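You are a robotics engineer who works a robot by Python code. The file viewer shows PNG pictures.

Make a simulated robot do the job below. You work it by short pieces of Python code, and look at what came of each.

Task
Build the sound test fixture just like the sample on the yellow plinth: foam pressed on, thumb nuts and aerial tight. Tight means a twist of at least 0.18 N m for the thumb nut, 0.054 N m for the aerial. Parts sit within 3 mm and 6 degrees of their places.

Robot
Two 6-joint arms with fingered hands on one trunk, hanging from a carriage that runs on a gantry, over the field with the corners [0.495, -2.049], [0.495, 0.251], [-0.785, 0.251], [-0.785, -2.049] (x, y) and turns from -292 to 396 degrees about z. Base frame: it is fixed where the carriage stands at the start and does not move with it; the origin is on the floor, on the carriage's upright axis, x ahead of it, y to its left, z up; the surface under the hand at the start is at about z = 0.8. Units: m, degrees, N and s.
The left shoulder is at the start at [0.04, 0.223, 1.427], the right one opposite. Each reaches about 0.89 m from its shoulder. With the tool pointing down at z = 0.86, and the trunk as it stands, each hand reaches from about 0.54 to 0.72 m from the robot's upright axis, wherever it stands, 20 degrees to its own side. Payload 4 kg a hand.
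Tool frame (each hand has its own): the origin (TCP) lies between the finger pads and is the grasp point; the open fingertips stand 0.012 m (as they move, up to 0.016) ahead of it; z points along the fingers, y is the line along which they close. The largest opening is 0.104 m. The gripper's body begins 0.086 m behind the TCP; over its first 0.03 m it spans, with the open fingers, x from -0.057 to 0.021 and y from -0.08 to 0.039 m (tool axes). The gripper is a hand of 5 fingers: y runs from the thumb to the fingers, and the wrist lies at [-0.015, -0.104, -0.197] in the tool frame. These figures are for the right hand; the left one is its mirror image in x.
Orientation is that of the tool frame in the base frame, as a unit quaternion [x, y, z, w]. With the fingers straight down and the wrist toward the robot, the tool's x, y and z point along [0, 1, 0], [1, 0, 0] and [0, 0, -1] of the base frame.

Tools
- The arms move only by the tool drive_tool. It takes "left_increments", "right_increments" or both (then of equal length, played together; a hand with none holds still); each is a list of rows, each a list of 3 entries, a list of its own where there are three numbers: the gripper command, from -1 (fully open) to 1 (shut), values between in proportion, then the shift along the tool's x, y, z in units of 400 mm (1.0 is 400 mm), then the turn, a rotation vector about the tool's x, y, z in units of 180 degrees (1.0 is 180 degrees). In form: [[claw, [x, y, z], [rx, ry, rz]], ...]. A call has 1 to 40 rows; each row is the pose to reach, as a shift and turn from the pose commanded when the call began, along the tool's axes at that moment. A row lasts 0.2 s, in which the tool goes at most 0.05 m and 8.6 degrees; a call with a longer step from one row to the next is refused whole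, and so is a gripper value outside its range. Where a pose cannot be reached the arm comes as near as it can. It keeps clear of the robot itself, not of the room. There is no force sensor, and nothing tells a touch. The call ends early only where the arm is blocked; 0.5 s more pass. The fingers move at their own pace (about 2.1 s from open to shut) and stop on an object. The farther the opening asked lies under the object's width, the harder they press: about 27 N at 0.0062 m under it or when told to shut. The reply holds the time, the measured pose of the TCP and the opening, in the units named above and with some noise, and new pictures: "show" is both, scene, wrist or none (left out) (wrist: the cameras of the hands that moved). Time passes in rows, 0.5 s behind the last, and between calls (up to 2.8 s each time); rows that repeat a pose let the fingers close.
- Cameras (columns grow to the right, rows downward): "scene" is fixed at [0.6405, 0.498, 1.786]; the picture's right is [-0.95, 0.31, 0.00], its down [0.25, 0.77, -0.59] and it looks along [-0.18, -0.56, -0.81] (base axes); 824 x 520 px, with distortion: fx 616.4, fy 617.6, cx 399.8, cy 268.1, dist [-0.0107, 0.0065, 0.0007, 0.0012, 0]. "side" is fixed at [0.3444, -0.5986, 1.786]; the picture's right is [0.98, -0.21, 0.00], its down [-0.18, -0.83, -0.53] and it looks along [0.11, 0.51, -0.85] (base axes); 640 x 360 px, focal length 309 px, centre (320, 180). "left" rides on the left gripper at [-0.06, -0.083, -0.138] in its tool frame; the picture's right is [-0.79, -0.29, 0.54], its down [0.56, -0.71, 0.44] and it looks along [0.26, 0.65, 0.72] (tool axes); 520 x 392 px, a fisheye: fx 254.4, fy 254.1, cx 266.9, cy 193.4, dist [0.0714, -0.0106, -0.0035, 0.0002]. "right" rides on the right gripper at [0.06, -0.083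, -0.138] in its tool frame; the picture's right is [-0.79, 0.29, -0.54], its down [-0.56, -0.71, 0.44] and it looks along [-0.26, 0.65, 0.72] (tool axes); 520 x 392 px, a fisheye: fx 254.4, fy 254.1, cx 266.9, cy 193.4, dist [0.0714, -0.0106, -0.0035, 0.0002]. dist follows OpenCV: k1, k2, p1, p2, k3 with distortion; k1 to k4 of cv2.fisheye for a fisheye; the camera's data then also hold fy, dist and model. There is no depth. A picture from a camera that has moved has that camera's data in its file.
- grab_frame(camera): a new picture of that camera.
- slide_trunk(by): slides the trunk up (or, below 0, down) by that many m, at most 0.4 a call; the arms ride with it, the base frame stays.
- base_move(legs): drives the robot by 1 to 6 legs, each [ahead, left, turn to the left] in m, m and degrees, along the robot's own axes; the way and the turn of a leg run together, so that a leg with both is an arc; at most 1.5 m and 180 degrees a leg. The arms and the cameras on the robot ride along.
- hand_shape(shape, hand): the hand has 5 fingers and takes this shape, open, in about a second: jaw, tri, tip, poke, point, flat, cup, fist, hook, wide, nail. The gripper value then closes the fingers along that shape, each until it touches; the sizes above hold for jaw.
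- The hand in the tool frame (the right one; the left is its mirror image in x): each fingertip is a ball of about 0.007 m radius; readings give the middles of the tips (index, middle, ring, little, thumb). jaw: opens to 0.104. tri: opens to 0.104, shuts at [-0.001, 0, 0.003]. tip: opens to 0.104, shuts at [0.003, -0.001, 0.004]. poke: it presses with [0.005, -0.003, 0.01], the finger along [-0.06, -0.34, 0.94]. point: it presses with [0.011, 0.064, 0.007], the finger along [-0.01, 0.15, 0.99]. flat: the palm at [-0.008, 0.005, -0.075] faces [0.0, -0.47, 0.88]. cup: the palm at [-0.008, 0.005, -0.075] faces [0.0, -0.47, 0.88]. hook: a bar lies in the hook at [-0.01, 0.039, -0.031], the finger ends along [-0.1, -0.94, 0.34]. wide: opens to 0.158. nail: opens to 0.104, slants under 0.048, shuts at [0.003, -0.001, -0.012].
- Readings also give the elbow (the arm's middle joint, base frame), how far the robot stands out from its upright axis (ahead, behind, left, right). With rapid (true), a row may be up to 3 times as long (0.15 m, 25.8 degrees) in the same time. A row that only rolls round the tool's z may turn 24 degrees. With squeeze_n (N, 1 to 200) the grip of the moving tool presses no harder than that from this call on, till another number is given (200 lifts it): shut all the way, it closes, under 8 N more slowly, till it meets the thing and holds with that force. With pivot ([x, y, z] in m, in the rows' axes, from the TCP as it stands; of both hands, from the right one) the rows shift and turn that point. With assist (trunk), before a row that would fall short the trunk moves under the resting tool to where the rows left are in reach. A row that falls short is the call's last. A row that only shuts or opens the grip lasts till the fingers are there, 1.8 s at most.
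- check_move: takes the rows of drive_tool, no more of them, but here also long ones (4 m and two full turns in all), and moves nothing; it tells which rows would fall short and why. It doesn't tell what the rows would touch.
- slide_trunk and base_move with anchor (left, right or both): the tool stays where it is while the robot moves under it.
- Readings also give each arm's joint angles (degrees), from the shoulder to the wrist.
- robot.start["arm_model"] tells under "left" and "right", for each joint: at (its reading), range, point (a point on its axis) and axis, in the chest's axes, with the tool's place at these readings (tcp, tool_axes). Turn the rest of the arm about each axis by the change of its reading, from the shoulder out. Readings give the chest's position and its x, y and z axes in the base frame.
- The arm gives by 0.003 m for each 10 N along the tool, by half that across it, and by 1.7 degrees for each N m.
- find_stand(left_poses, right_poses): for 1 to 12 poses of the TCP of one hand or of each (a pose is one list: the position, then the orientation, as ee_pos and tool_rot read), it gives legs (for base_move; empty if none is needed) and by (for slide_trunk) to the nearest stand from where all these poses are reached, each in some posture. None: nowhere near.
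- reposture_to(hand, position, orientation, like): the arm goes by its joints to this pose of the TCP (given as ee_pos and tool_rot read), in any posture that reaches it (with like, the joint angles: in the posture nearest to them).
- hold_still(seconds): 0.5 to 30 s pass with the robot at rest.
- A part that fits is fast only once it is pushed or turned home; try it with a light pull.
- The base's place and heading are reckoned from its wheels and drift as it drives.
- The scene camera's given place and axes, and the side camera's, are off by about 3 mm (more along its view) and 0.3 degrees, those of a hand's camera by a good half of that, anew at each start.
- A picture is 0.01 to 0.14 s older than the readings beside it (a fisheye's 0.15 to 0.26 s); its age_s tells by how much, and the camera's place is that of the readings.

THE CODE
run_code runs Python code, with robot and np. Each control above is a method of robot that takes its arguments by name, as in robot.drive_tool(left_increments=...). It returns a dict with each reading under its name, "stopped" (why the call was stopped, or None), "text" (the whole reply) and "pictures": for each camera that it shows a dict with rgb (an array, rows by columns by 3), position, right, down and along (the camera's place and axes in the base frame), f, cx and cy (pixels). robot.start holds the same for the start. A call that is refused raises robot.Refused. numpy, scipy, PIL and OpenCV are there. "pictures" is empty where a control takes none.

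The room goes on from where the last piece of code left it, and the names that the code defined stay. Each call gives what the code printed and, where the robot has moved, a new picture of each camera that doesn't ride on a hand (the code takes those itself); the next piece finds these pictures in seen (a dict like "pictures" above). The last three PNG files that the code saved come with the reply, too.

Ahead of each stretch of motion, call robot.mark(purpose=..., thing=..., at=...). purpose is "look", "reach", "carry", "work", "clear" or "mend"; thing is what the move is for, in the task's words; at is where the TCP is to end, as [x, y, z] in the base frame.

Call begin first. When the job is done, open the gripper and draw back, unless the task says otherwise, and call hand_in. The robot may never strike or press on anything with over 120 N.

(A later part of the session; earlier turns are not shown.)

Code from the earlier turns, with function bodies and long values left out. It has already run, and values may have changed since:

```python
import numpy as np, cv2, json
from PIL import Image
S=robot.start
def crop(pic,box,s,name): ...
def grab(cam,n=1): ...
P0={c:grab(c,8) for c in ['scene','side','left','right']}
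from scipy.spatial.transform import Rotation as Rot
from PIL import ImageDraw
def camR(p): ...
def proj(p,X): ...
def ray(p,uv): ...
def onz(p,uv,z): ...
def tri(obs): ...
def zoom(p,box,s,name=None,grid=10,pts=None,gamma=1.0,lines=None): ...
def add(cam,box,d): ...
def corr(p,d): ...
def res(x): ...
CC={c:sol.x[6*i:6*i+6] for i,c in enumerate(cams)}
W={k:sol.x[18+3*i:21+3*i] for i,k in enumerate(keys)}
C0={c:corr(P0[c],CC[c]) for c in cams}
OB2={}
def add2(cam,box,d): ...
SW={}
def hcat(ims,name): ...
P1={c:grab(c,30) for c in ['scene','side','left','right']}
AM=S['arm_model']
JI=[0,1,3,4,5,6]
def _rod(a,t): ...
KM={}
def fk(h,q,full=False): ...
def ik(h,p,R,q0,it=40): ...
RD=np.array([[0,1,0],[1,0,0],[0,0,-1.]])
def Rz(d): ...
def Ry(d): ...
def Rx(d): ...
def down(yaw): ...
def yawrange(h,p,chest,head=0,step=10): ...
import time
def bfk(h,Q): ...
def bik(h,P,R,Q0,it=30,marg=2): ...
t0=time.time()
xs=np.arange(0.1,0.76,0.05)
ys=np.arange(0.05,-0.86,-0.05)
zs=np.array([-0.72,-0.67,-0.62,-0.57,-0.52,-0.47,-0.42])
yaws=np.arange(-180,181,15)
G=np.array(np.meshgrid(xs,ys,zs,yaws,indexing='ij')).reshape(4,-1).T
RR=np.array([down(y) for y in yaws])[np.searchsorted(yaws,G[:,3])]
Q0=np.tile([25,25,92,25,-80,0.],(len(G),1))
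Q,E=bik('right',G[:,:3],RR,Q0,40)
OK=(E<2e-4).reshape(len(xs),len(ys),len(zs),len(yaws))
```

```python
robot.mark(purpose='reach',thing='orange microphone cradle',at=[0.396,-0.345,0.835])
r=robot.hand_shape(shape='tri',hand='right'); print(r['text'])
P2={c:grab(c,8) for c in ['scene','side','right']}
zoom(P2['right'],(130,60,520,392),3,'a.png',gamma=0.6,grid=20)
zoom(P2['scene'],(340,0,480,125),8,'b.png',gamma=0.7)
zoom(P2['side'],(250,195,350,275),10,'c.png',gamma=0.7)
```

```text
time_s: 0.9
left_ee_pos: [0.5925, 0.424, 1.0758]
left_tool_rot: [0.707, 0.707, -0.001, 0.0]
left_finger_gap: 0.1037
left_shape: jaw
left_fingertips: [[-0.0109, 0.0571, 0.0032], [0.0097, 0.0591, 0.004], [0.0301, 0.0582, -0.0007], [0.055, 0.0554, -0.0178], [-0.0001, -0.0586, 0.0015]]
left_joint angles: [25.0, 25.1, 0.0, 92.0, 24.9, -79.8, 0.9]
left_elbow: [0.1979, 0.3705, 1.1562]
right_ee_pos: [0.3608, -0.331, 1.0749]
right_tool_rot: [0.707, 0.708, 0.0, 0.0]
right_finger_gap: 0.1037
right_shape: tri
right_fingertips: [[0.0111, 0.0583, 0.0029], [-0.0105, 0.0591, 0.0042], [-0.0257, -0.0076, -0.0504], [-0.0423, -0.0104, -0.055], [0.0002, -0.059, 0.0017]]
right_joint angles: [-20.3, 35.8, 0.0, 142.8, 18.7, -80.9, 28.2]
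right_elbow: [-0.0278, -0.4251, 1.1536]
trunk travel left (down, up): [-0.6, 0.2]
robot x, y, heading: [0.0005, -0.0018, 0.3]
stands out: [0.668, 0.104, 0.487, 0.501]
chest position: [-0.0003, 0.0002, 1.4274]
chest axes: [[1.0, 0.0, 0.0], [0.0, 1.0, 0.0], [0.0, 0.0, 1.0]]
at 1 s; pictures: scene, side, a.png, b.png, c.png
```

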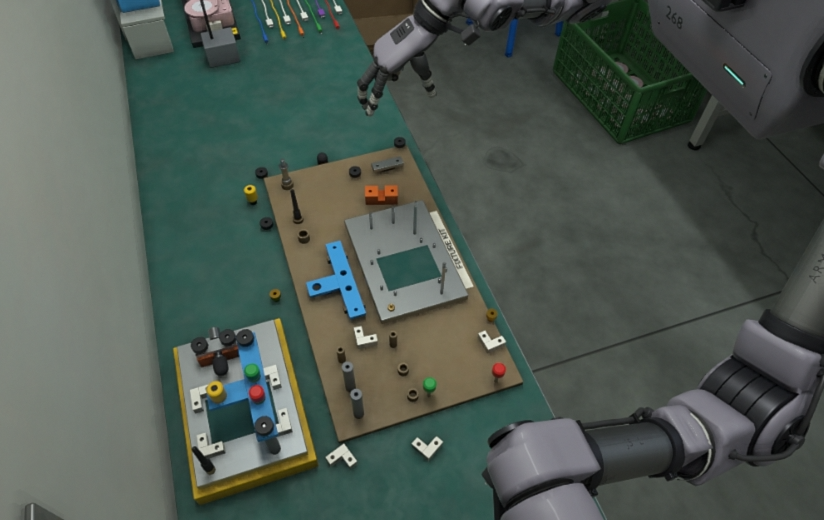

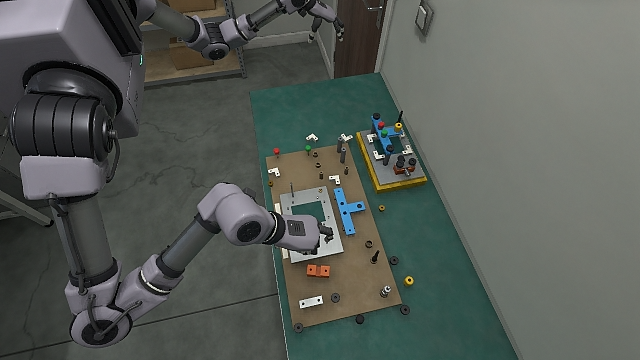

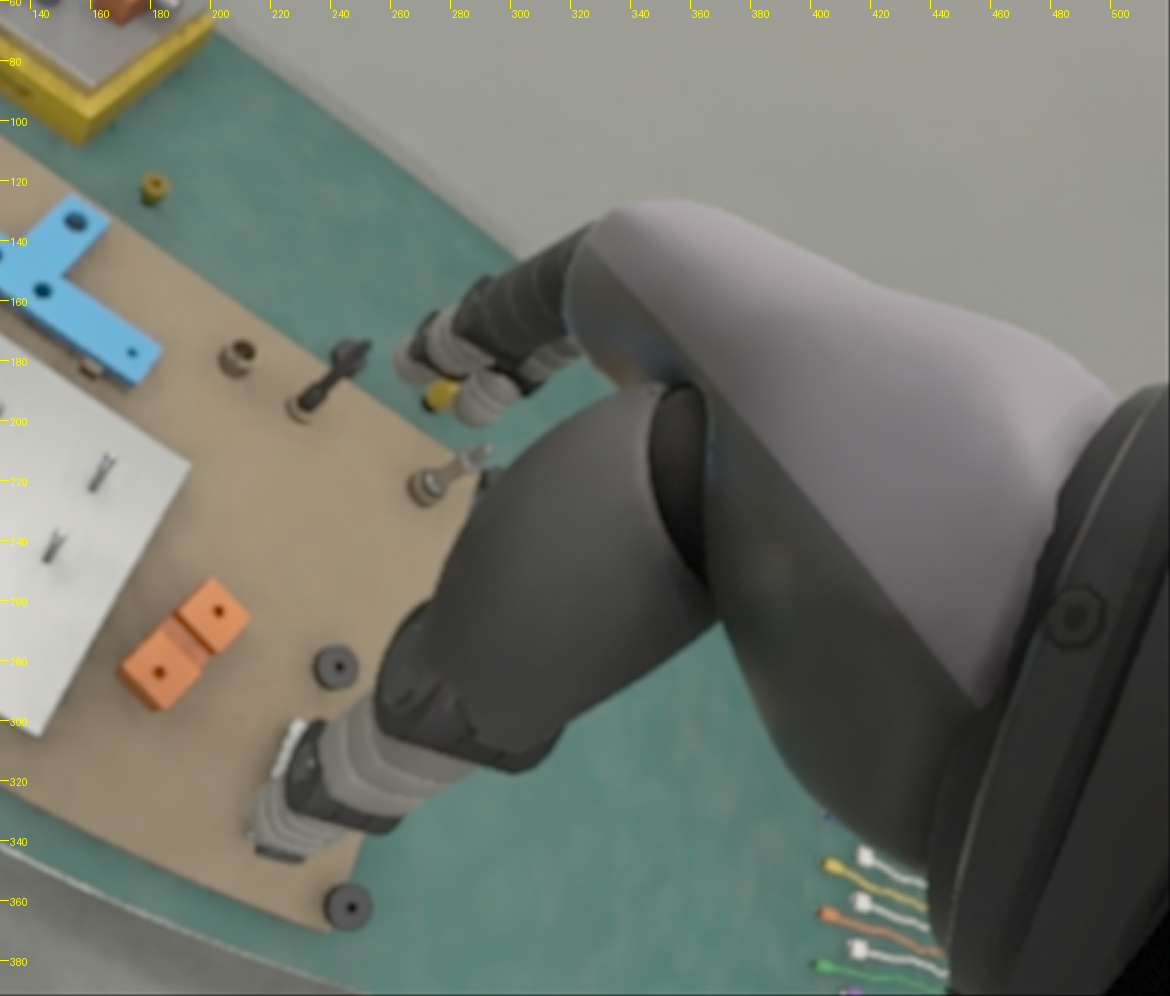

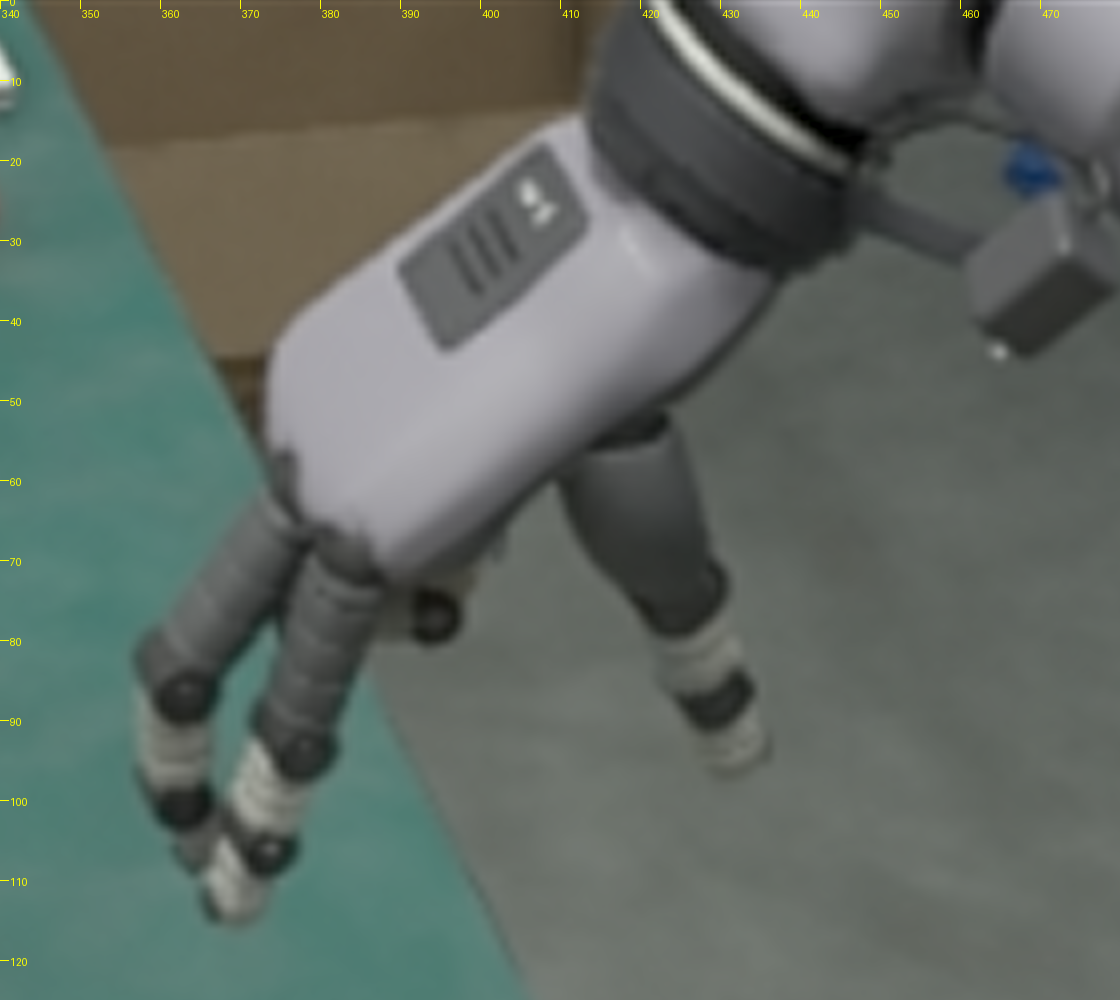

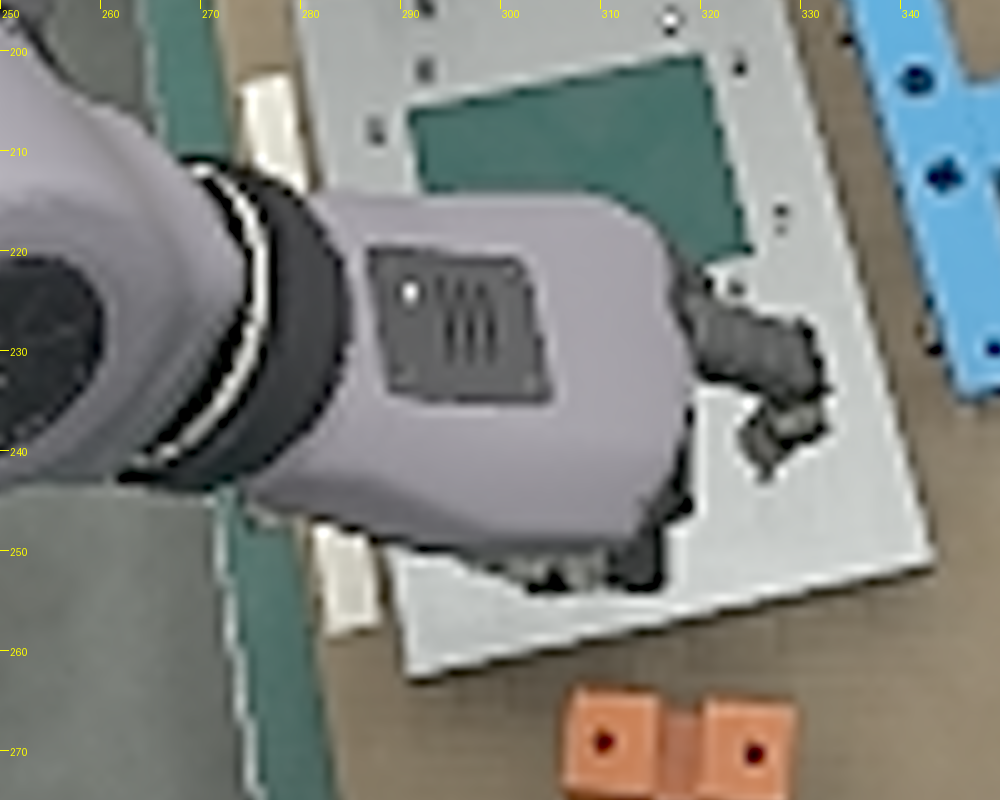

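```python
def pose(r,h='right'): return np.array(r[h+'_ee_pos']),Rot.from_quat(r[h+'_tool_rot']).as_matrix()
LAST=r
p,R=pose(r); sc=corr(P2['scene'],CC['scene']); sd=corr(P2['side'],CC['side'])
def ontoolx(cam,uv,x,p,R):
    o=R.T@(cam['position']-p); d=R.T@ray(cam,uv); return o+d*(x-o[0])/d[0]
for n,(X,Y),x in [('iMCP',(345,550),0.012),('iPIP',(295,745),0.012),('iDIP',(258,840),0.012),('itip',(237,895),0.011),('mMCP',(285,490),-0.01),('mPIP',(172,680),-0.01),('mDIP',(178,800),-0.01),('tCMC',(610,425),0),('tMCP',(680,590),0),('tIP',(715,690),0),('ttip',(735,745),0),('ringjoint',(435,616),-0.022),('cam',(1040,280),0.06)]:
    print(n,ontoolx(sc,(340+X/8,Y/8),x,p,R))
tips=np.array(r['right_fingertips'])@R.T+p
hcat([zoom(dict(sc),(340,0,480,125),6,gamma=0.6,pts=tips),zoom(corr(P2['right'],CC['right']),(190,150,340,360),4,gamma=0.6,pts=tips)],'a.png')
for k in P2['right']: 
    if k not in('rgb','f32'): print(k,repr(P2['right'][k]))
print(R.T@(P2['right']['position']-p), camR(P2['right'])@R)
print(repr(r['right_ee_pos']),repr(r['right_tool_rot']))
```

```text
iMCP [ 0.012   0.0317 -0.0813]
iPIP [ 0.012   0.0438 -0.0352]
iDIP [ 0.012   0.0529 -0.0123]
itip [0.011  0.0579 0.0022]
mMCP [-0.01    0.0377 -0.082 ]
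mPIP [-0.01    0.0642 -0.0408]
mDIP [-0.01    0.0645 -0.0091]
tCMC [ 0.     -0.03   -0.0891]
tMCP [ 0.     -0.0471 -0.0442]
tIP [ 0.     -0.0564 -0.0157]
ttip [ 0.     -0.0619  0.0006]
ringjoint [-0.022   0.0013 -0.0334]
cam [ 0.06   -0.0957 -0.1467]
position array([ 0.2782, -0.2711,  1.2141])
right array([ 0.2908, -0.7878,  0.543 ])
down array([-0.7052, -0.5601, -0.4348])
along array([ 0.6467, -0.2564, -0.7183])
f 254.4
cx 266.9
cy 193.4
fy 254.1
dist array([ 0.0714, -0.0106, -0.0035,  0.0002])
model 'fisheye'
age_s 0.19
[ 0.06   -0.0825 -0.1392] [[-0.7882  0.2897 -0.543 ]
 [-0.5591 -0.7059  0.4349]
 [-0.2574  0.6463  0.7184]]
[0.3608, -0.331, 1.0749] [0.707, 0.708, 0.0, 0.0]
at 1 s; pictures: a.png
```

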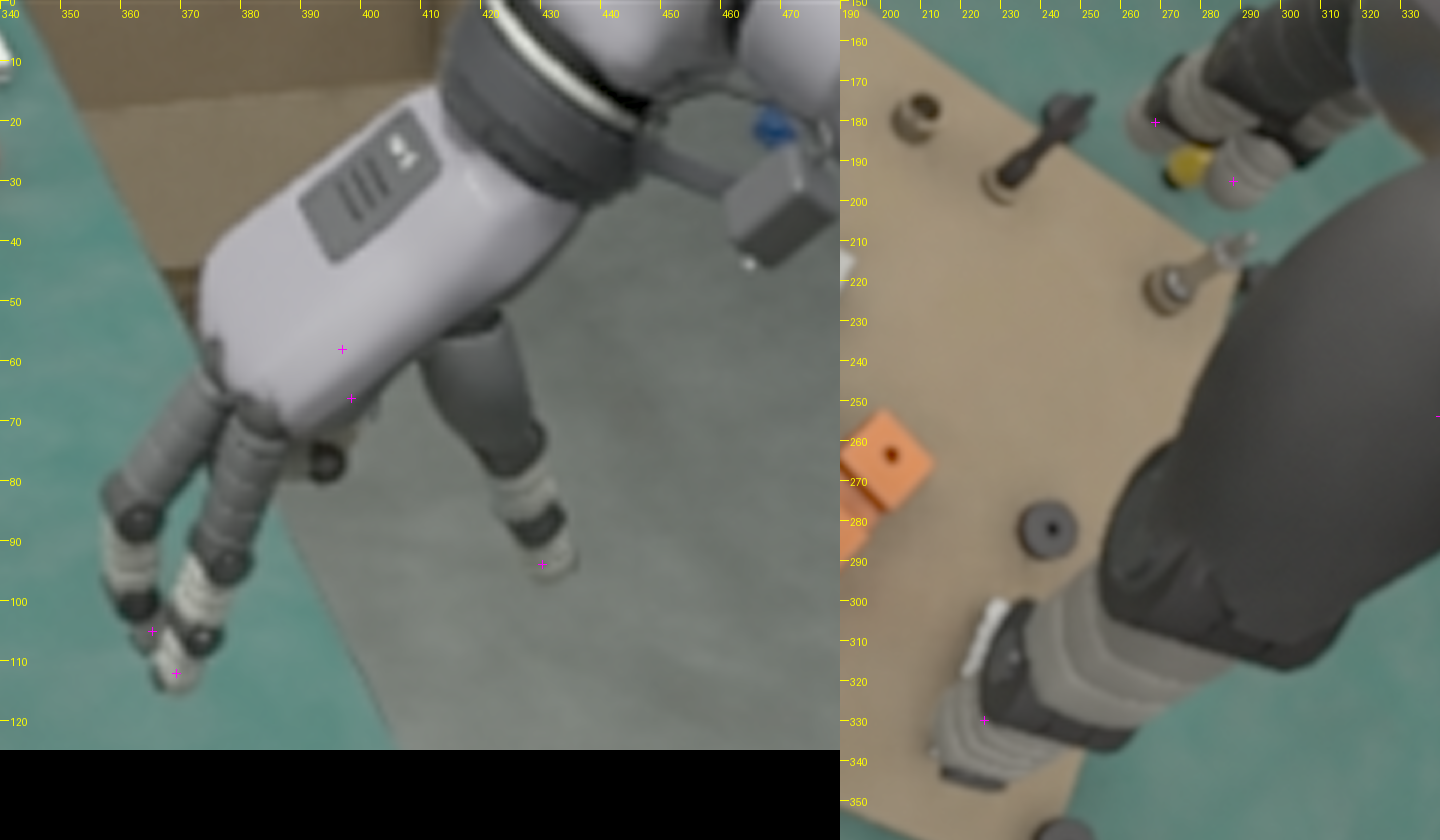

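```python
lib=r'''
from scipy.ndimage import map_coordinates, gaussian_filter
I3=np.eye(3)
# primitives are dicts in a local frame; an object is (prims, R, t)
def Cyl(x,y,z0,z1,r,r1=None,e='tbs',solid=True): return dict(k='cyl',x=x,y=y,z0=z0,z1=z1,r=r,r1=r if r1 is None else r1,e=e,solid=solid)
def Box(x0,x1,y0,y1,z0,z1,e='tbv'): return dict(k='box',lo=np.array([x0,y0,z0]),hi=np.array([x1,y1,z1]),e=e)
def Circ(x,y,z,r): return dict(k='circ',x=x,y=y,z=z,r=r)
def Poly(pts,closed=True,n=10): return dict(k='poly',pts=np.array(pts,float),closed=closed,n=n)
def Prism(xy,z0,z1,n=8,e='tbv'):
    o=[]
    if 't' in e: o.append(Poly([(x,y,z1) for x,y in xy],n=n))
    if 'b' in e: o.append(Poly([(x,y,z0) for x,y in xy],n=n))
    if 'v' in e: o+=[Poly([(x,y,z0),(x,y,z1)],False,4) for x,y in xy]
    return o
def _seg(a,b,n):
    s=(np.arange(n)+1)/(n+1); a=np.array(a,float); b=np.array(b,float)
    return a+s[:,None]*(b-a), np.tile((b-a)/(np.linalg.norm(b-a)+1e-12),(n,1))
def _circ(x,y,z,r,n):
    a=np.arange(n)*2*np.pi/n
    return np.c_[x+r*np.cos(a),y+r*np.sin(a),np.full(n,z)],np.c_[-np.sin(a),np.cos(a),np.zeros(n)]
def samples(objs,cam):
    Ps=[];Ts=[]
    for prims,R,t in objs:
        c=R.T@(cam-t); L=[]
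        for p in prims:
            k=p['k']
            if k=='circ': L.append(_circ(p['x'],p['y'],p['z'],p['r'],16))
            elif k=='poly':
                q=p['pts']
                for i in range(len(q) if p['closed'] else len(q)-1): L.append(_seg(q[i],q[(i+1)%len(q)],p['n']))
            elif k=='box':
                lo,hi=p['lo'],p['hi']; xy=[(lo[0],lo[1]),(hi[0],lo[1]),(hi[0],hi[1]),(lo[0],hi[1])]
                for i in range(4):
                    a,b=xy[i],xy[(i+1)%4]
                    if 't' in p['e']: L.append(_seg((*a,hi[2]),(*b,hi[2]),10))
                    if 'b' in p['e']: L.append(_seg((*a,lo[2]),(*b,lo[2]),10))
                    if 'v' in p['e']: L.append(_seg((*a,lo[2]),(*a,hi[2]),5))
            elif k=='cyl':
                n=32 if p['r']>0.0042 else 12
                n=p.get('n',24)
                if 't' in p['e']: L.append(_circ(p['x'],p['y'],p['z1'],p['r1'],n))
                if 'b' in p['e']: L.append(_circ(p['x'],p['y'],p['z0'],p['r'],n))
                if 's' in p['e']:
                    d=c[:2]-[p['x'],p['y']]; D=np.linalg.norm(d); a0=np.arctan2(d[1],d[0])
                    rc=p['r']+(p['r1']-p['r'])*(c[2]-p['z0'])/(p['z1']-p['z0'])
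                    da=np.arccos(np.clip(rc/max(D,1e-9),-1,1))
                    for a in (a0+da,a0-da):
                        L.append(_seg((p['x']+p['r']*np.cos(a),p['y']+p['r']*np.sin(a),p['z0']),(p['x']+p['r1']*np.cos(a),p['y']+p['r1']*np.sin(a),p['z1']),p.get('ns',8)))
        if L:
            Ps.append(np.vstack([l[0] for l in L])@R.T+t); Ts.append(np.vstack([l[1] for l in L])@R.T)
    return np.vstack(Ps),np.vstack(Ts)
def visible(P,cam,objs,caps=(),eps=0.00015):
    vis=np.ones(len(P),bool)
    for prims,R,t in objs:
        o=(P-t)@R; d=R.T@(cam-t)-o
        d=np.where(np.abs(d)<1e-12,1e-12,d)
        for p in prims:
            if p['k']=='box':
                t0=(p['lo']+eps-o)/d; t1=(p['hi']-eps-o)/d
                a=np.minimum(t0,t1).max(1); b=np.maximum(t0,t1).min(1)
                vis&=~((b>np.maximum(a,0))&(a<1))
            elif p['k']=='cyl' and p['solid']:
                r=min(p['r'],p['r1'])-eps; ox=o[:,0]-p['x']; oy=o[:,1]-p['y']
                A=d[:,0]**2+d[:,1]**2; B=ox*d[:,0]+oy*d[:,1]; C=ox**2+oy**2-r*r; D=B*B-A*C; s=np.sqrt(np.maximum(D,0))
                z0=(p['z0']+eps-o[:,2])/d[:,2]; z1=(p['z1']-eps-o[:,2])/d[:,2]
                a=np.maximum((-B-s)/A,np.minimum(z0,z1)); b=np.minimum((-B+s)/A,np.maximum(z0,z1))
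                vis&=~((D>0)&(b>np.maximum(a,0))&(a<1))
    if len(caps):
        C=np.array(caps); d=cam-P; Ln=np.linalg.norm(d,axis=1); d/=Ln[:,None]
        v=C[None,:,:3]-P[:,None]; s=np.clip(np.einsum('nmk,nk->nm',v,d),0,Ln[:,None])
        vis&=(np.linalg.norm(v-s[...,None]*d[:,None],axis=2)>C[None,:,3]).all(1)
    return vis
def prep(p):
    if 'g' not in p:
        f=p['f32'] if 'f32' in p else p['rgb'].astype(np.float32)
        p['g']=[gaussian_filter(255*(np.clip(f[...,i],0,255)/255)**0.85,0.4) for i in range(3)]
    return p['g']
def measure(p,uv,nrm,w,thr=2.0):
    g=prep(p); s=np.arange(-w-1,w+1.01,0.25); tg=np.c_[-nrm[:,1],nrm[:,0]]; prof=0
    for o in (-0.6,0,0.6):
        q=uv[:,None]+s[None,:,None]*nrm[:,None]+o*tg[:,None]
        prof=prof+np.stack([map_coordinates(c,[q[...,1],q[...,0]],order=1,mode='nearest') for c in g],-1)/3
    G=np.linalg.norm(prof[:,4:]-prof[:,:-4],axis=2)/np.sqrt(3); s=s[2:-2]
    G=gaussian_filter(G,(0,1.0))
    pk=np.zeros_like(G,bool); pk[:,1:-1]=(G[:,1:-1]>=G[:,2:])&(G[:,1:-1]>G[:,:-2])
    sc=np.where(pk,np.minimum(G,25)*np.exp(-0.5*(s/(0.7*w))**2),0); i=np.clip(sc.argmax(1),1,len(s)-2); n=np.arange(len(uv))
    a,b,c=G[n,i-1],G[n,i],G[n,i+1]; off=s[i]+0.25*np.clip(0.5*(a-c)/np.minimum(a-2*b+c,-1e-9),-1,1)
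    H,Wd=g[0].shape
    ok=(sc.max(1)>0)&(b>thr)&(uv[:,0]>3)&(uv[:,0]<Wd-4)&(uv[:,1]>3)&(uv[:,1]<H-4)
    if p.get('model')=='fisheye': ok&=np.hypot(uv[:,0]-p['cx'],uv[:,1]-p['cy'])<285
    return off,np.where(ok,np.minimum(b/10,1),0)
def fit(build,x0,sig,ws=(3,2,1.5,1.2,1.2),xp=None,spx=0.35,verbose=False):
    # build(x) -> list of (pic, objs, occluder objs, caps)
    x=np.array(x0,float); sig=np.array(sig,float); xp=x.copy() if xp is None else np.array(xp,float)
    for w in ws:
        V=build(x); D=[]
        for pic,objs,occ,caps in V:
            P,T=samples(objs,pic['position']); v=visible(P,pic['position'],list(objs)+list(occ),caps)
            v&=((P-pic['position'])@camR(pic)[2])>0.02
            idx=np.where(v)[0]
            if len(idx)==0: D.append((idx,np.zeros((0,2)),np.zeros((0,2)),np.zeros(0))); continue
            uv=proj(pic,P[idx]); tg=proj(pic,P[idx]+1e-4*T[idx])-uv
            tg/=np.linalg.norm(tg,axis=1)[:,None]+1e-12; nr=np.c_[-tg[:,1],tg[:,0]]
            off,wt=measure(pic,uv,nr,w*pic.get('wf',1)); k=wt>0
            D.append((idx[k],(uv+off[:,None]*nr)[k],nr[k],wt[k]))
        def res(x):
            return np.concatenate([((proj(v[0],samples(v[1],v[0]['position'])[0][d[0]])-d[1])*d[2]).sum(1) if len(d[0]) else np.zeros(0) for v,d in zip(build(x),D)])
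        wt=np.concatenate([d[3] for d in D]); r0=res(x); J=np.zeros((len(r0),len(x)))
        for j in range(len(x)):
            e=np.zeros(len(x)); e[j]=sig[j]*0.01; J[:,j]=(res(x+e)-r0)/0.01
        u=np.zeros(len(x)); up=(xp-x)/sig
        for it in range(12):
            r=r0+J@u; c=max(0.25*w,0.3); ww=wt/(1+(r/c)**2)/spx**2
            H=J.T@(J*ww[:,None])+np.eye(len(x)); u=np.linalg.solve(H,-J.T@(ww*r0)+up)
        x=x+u*sig
    r=r0+J@u
    info=dict(n=len(r),med=float(np.median(np.abs(r))) if len(r) else 9,sd=np.sqrt(np.diag(np.linalg.inv(H)))*sig,D=D)
    return x,info
def show(pic,objs,occ=(),caps=(),size=600,pad=10,gamma=0.65,box=None,meas=None,dots=True,grid=10):
    P,T=samples(objs,pic['position']); uv=proj(pic,P); v=visible(P,pic['position'],list(objs)+list(occ),caps)
    if box is None:
        lo=uv.min(0)-pad; hi=uv.max(0)+pad; box=(int(lo[0]),int(lo[1]),int(hi[0])+1,int(hi[1])+1)
    s=size/max(box[2]-box[0],box[3]-box[1]); im=zoom(pic,box,s,gamma=gamma,grid=grid); d=ImageDraw.Draw(im)
    if dots:
        for u,w in (uv[v]-box[:2])*s: d.ellipse([u-1,w-1,u+1,w+1],fill=(255,0,255))
    if meas is not None:
        for u,w in (meas-box[:2])*s: d.ellipse([u-1,w-1,u+1,w+1],fill=(0,255,255))
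    return im
def chain(pts,rs,step=0.004):
    o=[]
    for i in range(len(pts)-1):
        a,b=np.array(pts[i],float),np.array(pts[i+1],float); n=max(2,int(np.linalg.norm(b-a)/step)+1)
        for s in np.linspace(0,1,n): o.append([*(a+s*(b-a)),rs[i]+s*(rs[i+1]-rs[i])])
    return o
def handballs(tips,shape='tri'):
    i,m,rg,li,th=[np.array(t) for t in tips]; o=[]
    f=np.clip((i[1]-0.007)/0.051,0,1)
    o+=chain([(0.012,0.030,-0.081),(0.012,0.022+0.024*f,-0.036),(i[0]+0.001,i[1]+0.003-0.007*f,-0.012),i],[.010,.009,.008,.0072])
    if m[2]>-0.02: o+=chain([(-0.01,0.036,-0.082),(-0.01,0.036+0.028*f,-0.037),(m[0],m[1]+0.01-0.005*f,-0.010),m],[.010,.009,.008,.0072])
    else: o+=chain([(-0.01,0.036,-0.082),(-0.01,0.03,-0.03),(-0.01,0.002,-0.028),m],[.010,.009,.008,.0072])
    o+=chain([(-0.03,0.03,-0.08),(-0.028,0.027,-0.033),(-0.027,0.001,-0.033),rg],[.010,.009,.008,.0072])
    o+=chain([(-0.048,0.02,-0.08),(-0.048,0.018,-0.04),(-0.045,-0.003,-0.04),li],[.010,.009,.008,.007])
    o+=chain([(0,-0.03,-0.089),(0,-0.023-0.022*f,-0.045),(th[0],th[1]-0.006+0.008*f,-0.016),th],[.013,.011,.0085,.0075])
    for x in (0.010,-0.006,-0.022,-0.044): o+=chain([(x,0.024,-0.088),(x*0.8-0.002,-0.045,-0.135),(-0.015,-0.104,-0.197)],[.014,.02,.04],0.008)
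    return np.array(o)
def caps_w(B,p,R,grow=0.001): return np.c_[B[:,:3]@R.T+p,B[:,3]+grow]
'''
open('lib1.py','w').write(lib); exec(lib)
# pins from the right camera picture
rc=corr(P1['right'],CC['right']); sc=corr(P1['scene'],CC['scene']); sd=corr(P1['side'],CC['side'])
pr=dict(Dx=(438,283),Dy=(532,277),Ay=(695,391),Ax=(710,480),Bx=(526,724),By=(419,742),Cy=(236,604),Cx=(231,502))
ps=dict(Dx=(699,724),Dy=(604,685),Ay=(535,507),Ax=(583,433),Bx=(880,352),By=(971,388),Cx=(1008,634))
for k in pr:
    o=[(rc,np.array([pr[k][0]/5.5,110+pr[k][1]/5.5]))]
    if k in ps: o.append((sc,np.array([295+ps[k][0]/7,190+ps[k][1]/7]))); print(k,tri(o))
    else: print(k,onz(*o[0],0.833))
```

```text
Dx (array([ 0.4471, -0.0974,  0.8329]), [[-0.0, 0.0], [-0.0, -0.0]])
Dy (array([ 0.467 , -0.1173,  0.8326]), [[0.1, -0.0], [0.1, 0.0]])
Ay (array([ 0.4676, -0.1786,  0.8335]), [[-0.0, 0.0], [-0.0, -0.0]])
Ax (array([ 0.4474, -0.1989,  0.8331]), [[0.0, -0.0], [0.0, 0.0]])
Bx (array([ 0.3599, -0.1992,  0.8338]), [[-0.0, 0.0], [-0.0, -0.0]])
By (array([ 0.34  , -0.1793,  0.8335]), [[0.0, -0.0], [0.0, 0.0]])
Cy [ 0.3396 -0.1176  0.833 ]
Cx (array([ 0.3597, -0.098 ,  0.8337]), [[0.0, -0.0], [0.0, 0.0]])
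at 1 s; pictures: none, as the robot has not moved
```

```python
mm=0.001
def M_plate(d):
    o=[Box(-d['px'],d['px'],-d['py'],d['py'],-0.010,0,e='t')]
    cy=d['wc']; o.append(Poly([(-d['wx'],cy-d['wy'],d['wz']),(d['wx'],cy-d['wy'],d['wz']),(d['wx'],cy+d['wy'],d['wz']),(-d['wx'],cy+d['wy'],d['wz'])],n=14))
    for sx in(-1,1):
        for sy in(-1,1):
            for a,b in((d['p1x'],d['p1y']),(d['p1x']+d['pd'],d['p1y']-d['pd'])):
                c=Cyl(sx*a,cy+sy*b,0,d['ph'],d['pr'],e='sb'); c['ns']=3; c['n']=10; o.append(c)
    for y in(cy-d['ls'],cy+d['ls']): o.append(Cyl(d['lx'],y,0,d['lh']-0.003,d['sr'],e='s'))
    for x in(d['sx']-0.023,d['sx']+0.023): o.append(Cyl(x,d['sy'],0,d['sh']-0.003,d['sr'],e='s'))
    o.append(Cyl(d['ax'],d['ay'],0,d['ah'],d['ar'],e='sb'))
    return o
def M_L(d):
    w,l,h=d['w'],d['l'],d['h']
    return [Box(0,l,0,w,-h,0,e=''),Box(0,w,0,l,-h,0,e='')]+Prism([(0,0),(l,0),(l,w),(w,w),(w,l),(0,l)],-h,0,n=6)+[Circ(d['ha'],d['hb'],0,d['hr']),Circ(d['hb'],d['ha'],0,d['hr'])]
def M_cradle(d):
    a,b,h,g,gd=d['a'],d['b'],d['h'],d['g'],d['gd']
    return [Box(-a,-g,-b,b,-h,0,e='t'),Box(g,a,-b,b,-h,0,e='t'),Box(-a,a,-b,b,-h,-gd,e='bv'),Poly([(-g,-b,-gd),(g,-b,-gd),(g,b,-gd),(-g,b,-gd)],n=5),Circ(-0.023,0,0,d['hr']),Circ(0.023,0,0,d['hr'])]
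def M_clamp(d): return [Box(-d['a'],d['a'],-d['b'],d['b'],-d['h'],0),Circ(-0.023,0,0,d['hr']),Circ(0.023,0,0,d['hr'])]
def M_bridge(d):
    w,e,s,sw,sl,h=d['w'],d['e'],d['y5'],d['sw'],d['sl'],d['h']
    return [Box(-w,w,-e,e,-h,0,e=''),Box(0,sl,s-sw,s+sw,-h,0,e='')]+Prism([(-w,-e),(w,-e),(w,s-sw),(sl,s-sw),(sl,s+sw),(w,s+sw),(w,e),(-w,e)],-h,0,n=10)+[Circ(0,-0.075,0,d['r1']),Circ(0,0.075,0,d['r1']),Circ(0,d['y2'],0,d['r2']),Circ(0,d['y3'],0,d['r2']),Circ(d['x5'],s,0,d['r5'])]
def M_spacer(d): return [Cyl(0,0,-d['h'],0,d['r']),Circ(0,0,0,d['hr'])]
def M_nut(d): return [Cyl(0,0,-d['h'],0,d['r']),Cyl(0,0,-d['H'],-d['h'],d['r2'],e=''),Circ(0,0,0,d['hr'])]
def M_bush(d): return [Cyl(0,0,-d['h'],0,d['r']),Cyl(0,0,-d['H'],-d['h'],d['r2'],e='sb'),Circ(0,0,0,d['hr'])]
def M_yel(d): return [Cyl(0,0,-d['h'],-0.001,d['r']),Cyl(0,0,-d['H'],-d['h'],d['r2'],e='sb'),Circ(0,0,0,d['hr'])]
def M_plunger(d): return [Cyl(0,0,-d['h'],-0.0015,d['r']),Cyl(0,0,-d['H'],-d['h'],d['r2'],e='sb')]
def mmd(**k): return {a:b*mm for a,b in k.items()}
DIM=dict(plate=mmd(px=84,py=124,wc=30,wx=52.5,wy=39.7,wz=0,p1x=43.7,p1y=50.7,pd=20,ph=7,pr=2,ls=75,lx=-38.6,lh=94,sr=2.5,sx=16.7,sy=-85,sh=46,ax=60,ay=107.5,ah=5,ar=6),
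 L=mmd(w=13,l=35,h=16,ha=27,hb=7,hr=2.7),cradle=mmd(a=32,b=15,h=28,g=7,gd=12,hr=3),clamp=mmd(a=32,b=10,h=6,hr=3),
 bridge=mmd(w=14,e=87,y5=4,sw=14,sl=69,h=8,r1=3,r2=5.5,y2=-11,y3=26,x5=55.4,r5=7.5),spacer=mmd(h=75,r=9,hr=3),nut=mmd(h=10,H=16,r=12.5,r2=7,hr=2.5),
 bush=mmd(h=6,H=22,r=9,r2=5.5,hr=2.5),yel=mmd(h=30,H=45,r=11.5,r2=7,hr=4),plunger=mmd(h=14,H=52,r=10.5,r2=2.5))
MOD=dict(plate=M_plate,L=M_L,cradle=M_cradle,clamp=M_clamp,bridge=M_bridge,spacer=M_spacer,nut=M_nut,bush=M_bush,yel=M_yel,plunger=M_plunger)
def Lpose(k):
    a,b,c=W[k+'a'],W[k+'b'],W[k+'c']; m=(a+b)/2-c; n=np.array([-(a-b)[1],(a-b)[0]]); n*=np.sign(n@m[:2]); return [*c,np.degrees(np.arctan2(n[1],n[0]))-45]
# name: [type, x,y,z(top),yaw]
OBJ=dict(plate=['plate',0.4035,-0.178,0.830,0.15],cradle=['cradle',0.3959,-0.3447,0.840,-16.4],clamp=['clamp',0.3562,-0.4275,0.8303,0],bridge=['bridge',0.5255,-0.1627,0.8334,0])
for k in('L1','L2','L3','L4'): OBJ[k]=['L']+Lpose(k)
for k,t in dict(sp1='spacer',sp2='spacer',nut1='nut',nut2='nut',nut3='nut',nut4='nut',bush1='bush',bush2='bush',yel='yel',green='plunger',red='plunger').items(): OBJ[k]=[t,*W[k],0]
def ob(name,dims=None,ps=None):
    o=OBJ[name]; ps=o[1:] if ps is None else ps
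    return (MOD[o[0]](dims or DIM[o[0]]),Rz(ps[3]),np.array(ps[:3],float))
def fitdims(names,pics,free,sz=1*mm,sd_=2*mm,ws=(2,1.5,1.2,1.2),store=True):
    t=OBJ[names[0]][0]; n=len(names)
    x0=np.r_[np.ravel([OBJ[k][1:] for k in names]),[DIM[t][f] for f in free]]; sig=np.r_[[2*mm,2*mm,sz,2]*n,[sd_]*len(free)]
    others=[ob(k) for k in OBJ if k not in names]
    def build(x):
        d=dict(DIM[t]); d.update(zip(free,x[4*n:])); os_=[ob(k,d,x[4*i:4*i+4]) for i,k in enumerate(names)]
        return [(p,os_,others,p.get('caps',())) for p in pics]
    x,inf=fit(build,x0,sig,ws)
    if store:
        for i,k in enumerate(names): OBJ[k][1:]=list(x[4*i:4*i+4])
        DIM[t].update(zip(free,x[4*n:]))
    print(t,'n',inf['n'],'med %.2f'%inf['med'],{f:'%.1f±%.1f'%(v*1e3,s*1e3) for f,v,s in zip(free,x[4*n:],inf['sd'][4*n:])})
    for i,k in enumerate(names): print('  ',k,x[4*i:4*i+4])
p,R=pose(S); B0=caps_w(handballs(LAST['right_fingertips']),p,R,0.003)
rc['caps']=B0; sd['caps']=caps_w(handballs(LAST['right_fingertips']),p,R,0.02)
t0=time.time()
fitdims(['plate'],[rc,sc],[f for f in DIM['plate'] if f not in('lh','sh','ph','wz','ah')])
fitdims(['L1','L2','L3','L4'],[rc,sc,sd],list(DIM['L']))
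fitdims(['cradle'],[rc,sc,sd],list(DIM['cradle']))
fitdims(['clamp'],[sc,sd],list(DIM['clamp']))
fitdims(['bridge'],[rc,sc,sd],list(DIM['bridge']))
fitdims(['sp1','sp2'],[rc,sc,sd],list(DIM['spacer']))
fitdims(['nut1','nut2','nut3','nut4'],[rc,sc,sd],['h','r','hr'])
fitdims(['bush1','bush2'],[rc,sc,sd],list(DIM['bush']))
fitdims(['yel'],[sc,sd],list(DIM['yel']))
fitdims(['green','red'],[rc,sc,sd],list(DIM['plunger']))
print(time.time()-t0)
allo=[ob(k) for k in OBJ]
show(sc,allo,size=1400,box=(235,125,530,475),grid=50).save('a.png')
```

```text
plate n 563 med 0.11 {'px': '84.5±0.1', 'py': '123.8±0.1', 'wc': '30.1±0.2', 'wx': '52.6±0.1', 'wy': '39.5±0.1', 'p1x': '43.7±0.1', 'p1y': '50.7±0.1', 'pd': '20.0±0.1', 'pr': '2.7±0.1', 'ls': '75.0±0.2', 'lx': '-38.7±0.1', 'sr': '2.7±0.1', 'sx': '16.1±0.2', 'sy': '-84.8±0.2', 'ax': '60.1±0.2', 'ay': '107.5±0.2', 'ar': '6.7±0.1'}
   plate [ 0.4037 -0.1782  0.8304  0.1136]
L n 949 med 0.13 {'w': '14.6±0.1', 'l': '36.5±0.1', 'h': '15.1±0.3', 'ha': '27.2±0.1', 'hb': '7.3±0.1', 'hr': '2.8±0.0'}
   L1 [   0.543    -0.019     0.8289 -185.5738]
   L2 [   0.329     0.0626    0.8294 -173.351 ]
   L3 [ 0.6122  0.1391  0.8173 19.0614]
   L4 [   0.4914    0.2053    0.8166 -149.9734]
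cradle n 452 med 0.10 {'a': '33.9±0.1', 'b': '15.0±0.1', 'h': '26.1±0.4', 'g': '7.2±0.1', 'gd': '13.5±0.3', 'hr': '3.0±0.1'}
   cradle [  0.3958  -0.3449   0.8398 -16.8852]
clamp n 252 med 0.13 {'a': '33.7±0.1', 'b': '11.0±0.1', 'h': '0.4±0.4', 'hr': '3.1±0.1'}
   clamp [ 0.3559 -0.4275  0.8297  0.2042]
bridge n 814 med 0.11 {'w': '15.4±0.1', 'e': '88.3±0.1', 'y5': '3.9±0.1', 'sw': '16.3±0.1', 'sl': '72.6±0.1', 'h': '-0.0±0.2', 'r1': '2.9±0.1', 'r2': '5.4±0.1', 'y2': '-11.0±0.2', 'y3': '25.8±0.2', 'x5': '55.6±0.2', 'r5': '7.8±0.1'}
   bridge [ 0.5255 -0.1626  0.8332 -0.0074]
spacer n 405 med 0.12 {'h': '77.1±0.3', 'r': '8.9±0.1', 'hr': '2.8±0.1'}
   sp1 [ 0.5754  0.0473  0.8913 -0.001 ]
   sp2 [ 0.5754  0.0973  0.8912 -0.0015]
nut n 764 med 0.15 {'h': '8.8±0.2', 'r': '13.2±0.0', 'hr': '2.9±0.1'}
   nut1 [ 0.6219 -0.5052  0.8158 -0.0015]
   nut2 [ 0.6398 -0.3589  0.8163  0.0002]
   nut3 [ 0.4291 -0.4305  0.8281  0.001 ]
   nut4 [ 0.3081 -0.4861  0.8291  0.0038]
bush n 446 med 0.14 {'h': '0.9±0.3', 'H': '19.1±0.4', 'r': '9.6±0.1', 'r2': '6.8±0.2', 'hr': '3.0±0.1'}
   bush1 [ 0.2949 -0.001   0.8349  0.0001]
   bush2 [ 0.6585 -0.1763  0.8225 -0.0015]
yel n 160 med 0.11 {'h': '28.9±0.5', 'H': '42.5±0.6', 'r': '11.2±0.1', 'r2': '7.5±0.3', 'hr': '4.2±0.2'}
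   yel [ 0.6547 -0.4333  0.8452 -0.0006]
plunger n 356 med 0.14 {'h': '13.8±0.3', 'H': '49.0±0.4', 'r': '10.7±0.1', 'r2': '2.9±0.1'}
   green [ 0.4543  0.1039  0.8639 -0.0003]
   red [0.3368 0.1162 0.8652 0.0002]
8.608558177947998
at 1 s; pictures: a.png
```

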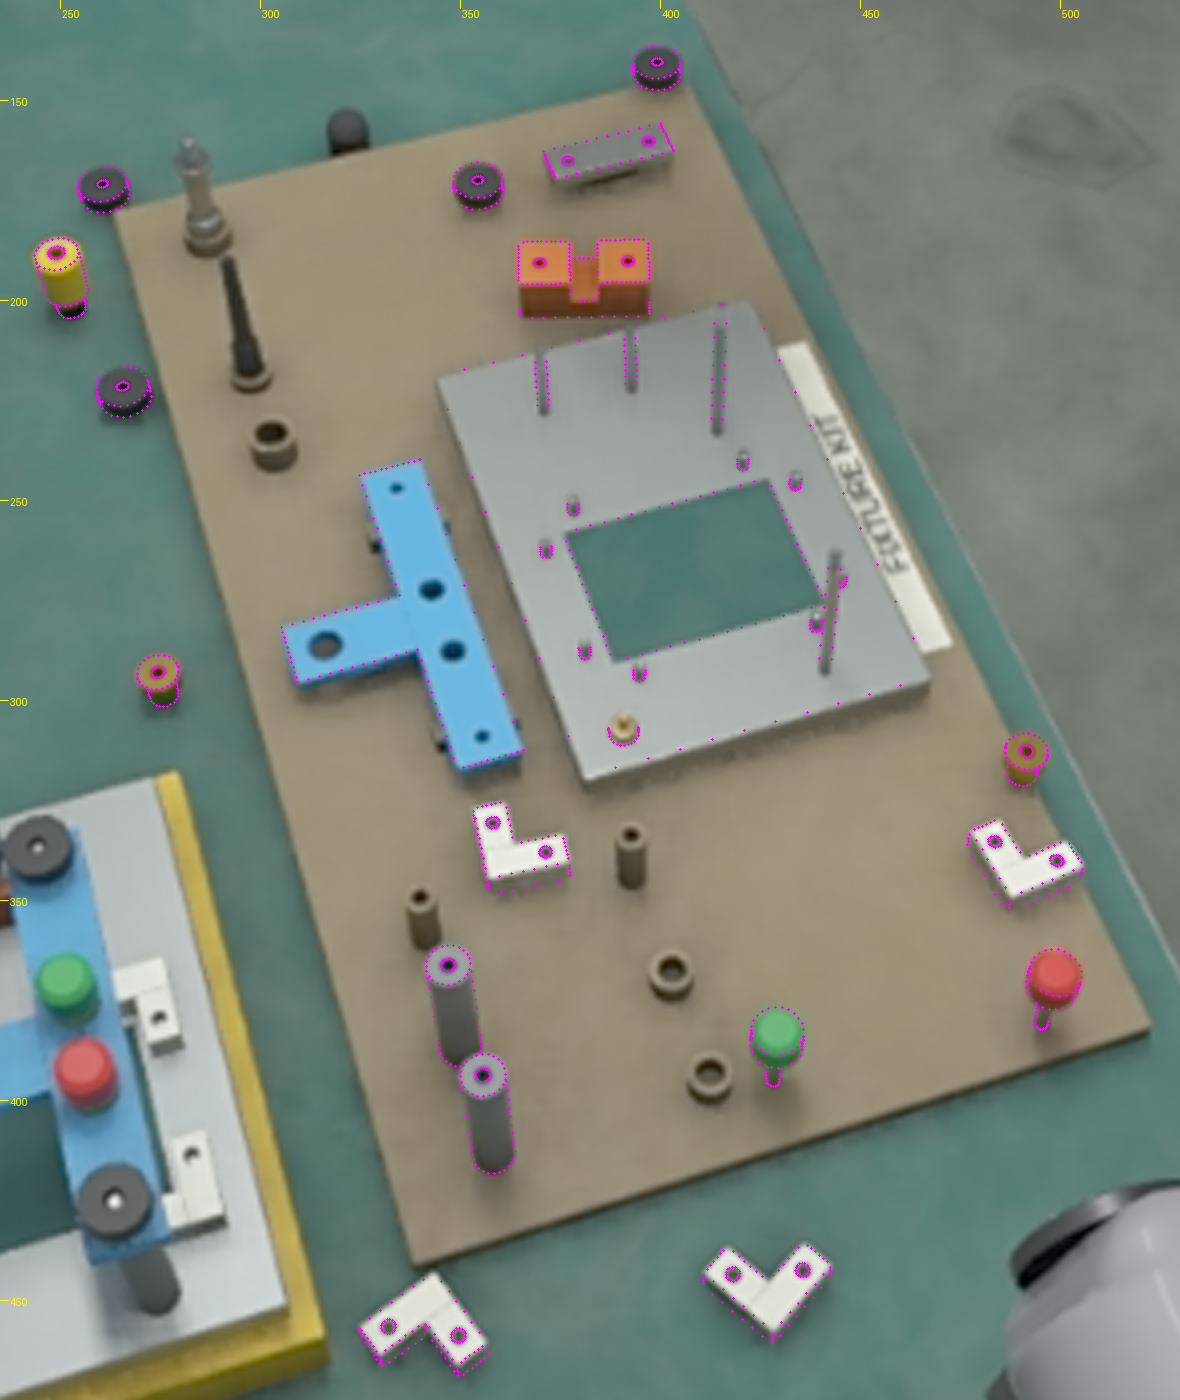

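```python
DIM['clamp']['h']=6*mm; DIM['bridge']['h']=6*mm; DIM['bush']['h']=5*mm; DIM['bush']['H']=21*mm; DIM['bush']['r2']=5.5*mm; DIM['nut']['h']=9*mm; DIM['nut']['H']=15*mm
DIM['plate']['pr']=2.4*mm; DIM['plate']['sr']=2.5*mm
ZB=0.814; ZT=0.802
def M_mic(d): return [Cyl(0,0,-d['h1'],0,d['r1'],e='s'),Cyl(0,0,-d['h2'],-d['h1'],d['r2']),Cyl(0,0,-d['h3'],-d['h2'],d['r3'],e='s'),Cyl(0,0,-d['H'],-d['h3'],d['r4'],e='ts')]
def M_aer(d): return [Cyl(0,0,-d['h'],-0.001,d['r1'],d['r0'],e='s'),Cyl(0,0,-d['H'],-d['h'],d['r'],e='sb')]
def M_foam(d): return [Cyl(0,0,-d['H'],-d['h'],d['r'],e='sb')]
MOD.update(mic=M_mic,aer=M_aer,foam=M_foam)
DIM.update(mic=mmd(h1=15,r1=3.5,h2=19,r2=8.5,h3=51,r3=6,H=73,r4=8.5),aer=mmd(h=65,H=88,r0=3,r1=4.5,r=6.5),foam=mmd(h=6,H=27,r=10))
OBJ['mic']=['mic',*W['mic'],0]; OBJ['aer']=['aer',*W['aer'],0]; OBJ['foam']=['foam',0.484,-0.5015,0.829,0]
rings=[onz(sc,uv,0.826) for uv in [(402.7,367),(412.3,393),(302.6,233)]]
STAT=[([Box(0.29,0.62,-0.487,0.131,ZT,ZB,e=''),Box(0.26,0.95,-2,0.6,0.7,ZT,e=''),Box(0.665,0.85,-0.11,0.155,ZT,0.87,e=''),Box(0.70,0.83,-0.08,0.145,ZT,0.965,e=''),Box(0.89,1.2,-3,1,0,3,e=''),
   Cyl(0.5752,-0.0077,ZB,0.852,0.0065,e=''),Cyl(0.4804,-0.0082,ZB,0.852,0.0065,e=''),Cyl(0.5751,-0.4488,ZB,0.826,0.012,e=''),Cyl(0.5761,-0.344,ZB,0.824,0.010,e='')]+[Cyl(q[0],q[1],ZB,0.828,0.011,e='') for q in rings],I3,np.zeros(3))]
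lib2=r'''
def sdist(B,objs):
    best=np.full(len(B),9.0)
    for prims,R,t in objs:
        o=(B[:,:3]-t)@R
        for p in prims:
            if p['k']=='box':
                q=np.maximum(p['lo']-o,o-p['hi'])
            elif p['k']=='cyl':
                q=np.c_[np.hypot(o[:,0]-p['x'],o[:,1]-p['y'])-max(p['r'],p['r1']),np.maximum(p['z0']-o[:,2],o[:,2]-p['z1'])]
            else: continue
            best=np.minimum(best,np.linalg.norm(np.maximum(q,0),axis=1)+np.minimum(q.max(1),0)-B[:,3])
    return best
def tips_at(gap,shape):
    f=np.clip(gap/0.104,0,1)
    a=np.array([[0.006,0.007,0.004],[-0.01,0.007,0.004],[-0.0257,-0.0076,-0.0504],[-0.0423,-0.0104,-0.055],[0,-0.008,0.003]]); b=a.copy()
    b[[0,1,4]]=[[0.011,0.058,0.003],[-0.0105,0.059,0.004],[0,-0.059,0.002]]
    t=a+f*(b-a)
    if shape in('tip','nail'): t[1]=[-0.01,-0.007,-0.048]; t[0,0]=0.003+0.005*f
    return t
def claw(gap): return float(np.clip(1-2*gap/0.104,-1,1))
def clearance(path,skip=(),shape=None):
    shape=shape or LAST['right_shape']; out={}
    Bs=[]
    for p,R,c in path:
        B=np.vstack([handballs(tips_at((1-c)*0.052 if c<1 else LAST['right_finger_gap'],shape)),[[0.06,-0.094,-0.148,0.022]]]); Bs.append(caps_w(B,p,R,0))
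    B=np.vstack(Bs)
    for k in OBJ:
        if k not in skip and k not in HELD: out[k]=sdist(B,[ob(k)]).min()
    out['stat']=sdist(B,STAT).min()
    return {k:round(v*1e3,1) for k,v in sorted(out.items(),key=lambda a:a[1])[:3]}
def mkpath(wps,v=0.04,w=8.0,rad=0.03,acc=0.012,start=None,vend=None):
    # wps: (p,R,claw[,speed limit of the leg that ends there]); corners are rounded
    p0,R0,c0=start or CMD; Wp=[(np.array(p0),R0,c0,v)]+[(np.array(a[0],float),a[1],a[2],a[3] if len(a)>3 else v) for a in wps]
    L=[];rv=[]
    for a,b in zip(Wp,Wp[1:]):
        r=Rot.from_matrix(b[1]@a[1].T).as_rotvec(); rv.append(r)
        L.append(max(np.linalg.norm(b[0]-a[0]),np.degrees(np.linalg.norm(r))/w*v,1e-5))
    cs=np.r_[0,np.cumsum(L)]; N=600; s=np.linspace(0,cs[-1],N)
    def lin(t):
        i=min(max(np.searchsorted(cs,t,side='right')-1,0),len(L)-1); f=(t-cs[i])/L[i]; a,b=Wp[i],Wp[i+1]
        return a[0]+f*(b[0]-a[0]),Rot.from_rotvec(rv[i]*f).as_matrix()@a[1],a[2]+f*(b[2]-a[2]),b[3]
    def mix(A,B,f): return A[0]+f*(B[0]-A[0]),Rot.from_rotvec(Rot.from_matrix(B[1]@A[1].T).as_rotvec()*f).as_matrix()@A[1],A[2]+f*(B[2]-A[2])
    def at(t):
        for i in range(1,len(L)):
            r=min(rad,L[i-1]*0.45,L[i]*0.45)
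            if abs(t-cs[i])<r:
                f=(t-cs[i]+r)/(2*r); A,B,C=lin(cs[i]-r),Wp[i],lin(cs[i]+r)
                return mix(mix(A,B,f),mix(B,C,f),f)
        return lin(t)[:3]
    vm=np.array([Wp[min(np.searchsorted(cs,t,side='right'),len(L))][3] for t in s]); ds=s[1]-s[0]
    vm[0]=min(vm[0],0.003); vm[-1]=min(vm[-1],0.002 if vend is None else vend)
    for i in range(1,N): vm[i]=min(vm[i],np.sqrt(vm[i-1]**2+2*acc*ds))
    for i in range(N-2,-1,-1): vm[i]=min(vm[i],np.sqrt(vm[i+1]**2+2*acc*ds))
    T=np.r_[0,np.cumsum(ds/(0.5*(vm[1:]+vm[:-1])))]; n=max(1,int(np.ceil(T[-1]-0.05)))
    return [at(min(np.interp(T[-1]*(k+1)/n,T,s),cs[-1])) for k in range(n)]
def torows(path):
    p0,R0,_=CMD
    return [[float(np.clip(c,-1,1)),(R0.T@(p-p0)/0.4).tolist(),(Rot.from_matrix(R0.T@R).as_rotvec()/np.pi).tolist()] for p,R,c in path]
def chest(r=None):
    r=r or LAST; return np.array(r['chest position']),np.array(r['chest axes']).T
def ikpath(path,q=None,ch=None):
    c,A=ch or chest(); q=np.array(LAST['right_joint angles'])[JI] if q is None else q; Q=[];E=[]
    for p,R,_ in path:
        q,e=ik('right',A.T@(p-c),A.T@R,q); Q.append(q); E.append(e)
    Q=np.array(Q); rg=KM['right']['rng']
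    return dict(err=round(max(E)*1e3,1),marg=np.minimum(Q-rg[:,0],rg[:,1]-Q).min(0).round(0).tolist(),step=float(np.abs(np.diff(Q,axis=0)).max().round(0)) if len(Q)>1 else 0,qend=Q[-1].round(0).tolist())
def check(path,skip=(),cm=True):
    print('rows',len(path),'clear',clearance(path,skip),ikpath(path))
    if cm: print(' check_move:',robot.check_move(right_increments=torows(path[:40]))['text'][:300].replace('\n',' | '))
def yaw_of(R): return np.degrees(np.arctan2(R[1,1],R[0,1]))
def report(r):
    p,R=pose(r); t=np.array(r['right_fingertips'])
    print('t %.1f pos'%r['time_s'],p,'yaw %.1f'%yaw_of(R),'| off mm',((p-CMD[0])*1e3).round(1),'deg',np.degrees(Rot.from_matrix(R@CMD[1].T).as_rotvec()).round(2),'gap %.1f'%(r['right_finger_gap']*1e3),'tips',(t[[0,1,4]]*1e3).round(1).tolist(),('STOPPED '+str(r['stopped'])) if r['stopped'] else '')
def run(path,quiet=False,**kw):
    global CMD,LAST
    for i in range(0,len(path),40):
        seg=path[i:i+40]; r=robot.drive_tool(right_increments=torows(seg),**kw); LAST=r; CMD=seg[-1]; LOG.append((CMD,r))
        if not quiet or r['stopped']: report(r)
        if r['stopped']: print(r['text'][:500]); raise RuntimeError('stopped')
    return r
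def go(wps,skip=(),kw={},**k):
    path=mkpath(wps,**k); i=ikpath(path)
    if i['err']>1: raise RuntimeError(str(i))
    return run(path,**kw)
def grip(c,n=1,**kw): return run([(CMD[0],CMD[1],c)]*n,**kw)
'''
open('lib2.py','w').write(lib2); exec(lib2)
HELD={}; LOG=[]
p,R=pose(LAST); CMD=(p,R,-1.0)
o=OBJ['cradle']; Rg=down(o[4]); pg=np.array([o[1],o[2],0.836])
path=mkpath([(pg+[0,0,0.04],Rg,claw(0.086))]); check(path)
run(path)
V1=grab('right',6)
zoom(V1,(0,0,520,392),2.5,'a.png',grid=50,gamma=0.7)
```

```text
rows 8 clear {'cradle': np.float64(28.8), 'plate': np.float64(44.2), 'stat': np.float64(50.8)} {'err': np.float64(0.0), 'marg': [46.0, 32.0, 3.0, 147.0, 34.0, 146.0], 'step': 8.0, 'qend': [-15.0, 9.0, 105.0, -5.0, -55.0, 24.0]}
 check_move: every row is in reach | right fingertips at the last pose, as now bent (base frame): [[0.455, -0.352, 0.874], [0.45, -0.372, 0.873], [0.381, -0.368, 0.927], [0.375, -0.383, 0.933], [0.34, -0.328, 0.875]]
t 3.0 pos [ 0.3964 -0.3458  0.8782] yaw -16.7 | off mm [ 0.6 -0.9  2.2] deg [-0.16  0.02  0.21] gap 88.3 tips [[10.0, 49.6, 4.6], [-10.2, 49.5, 3.9], [-0.1, -49.6, 3.0]]
at 3 s; pictures: scene, side, a.png
```

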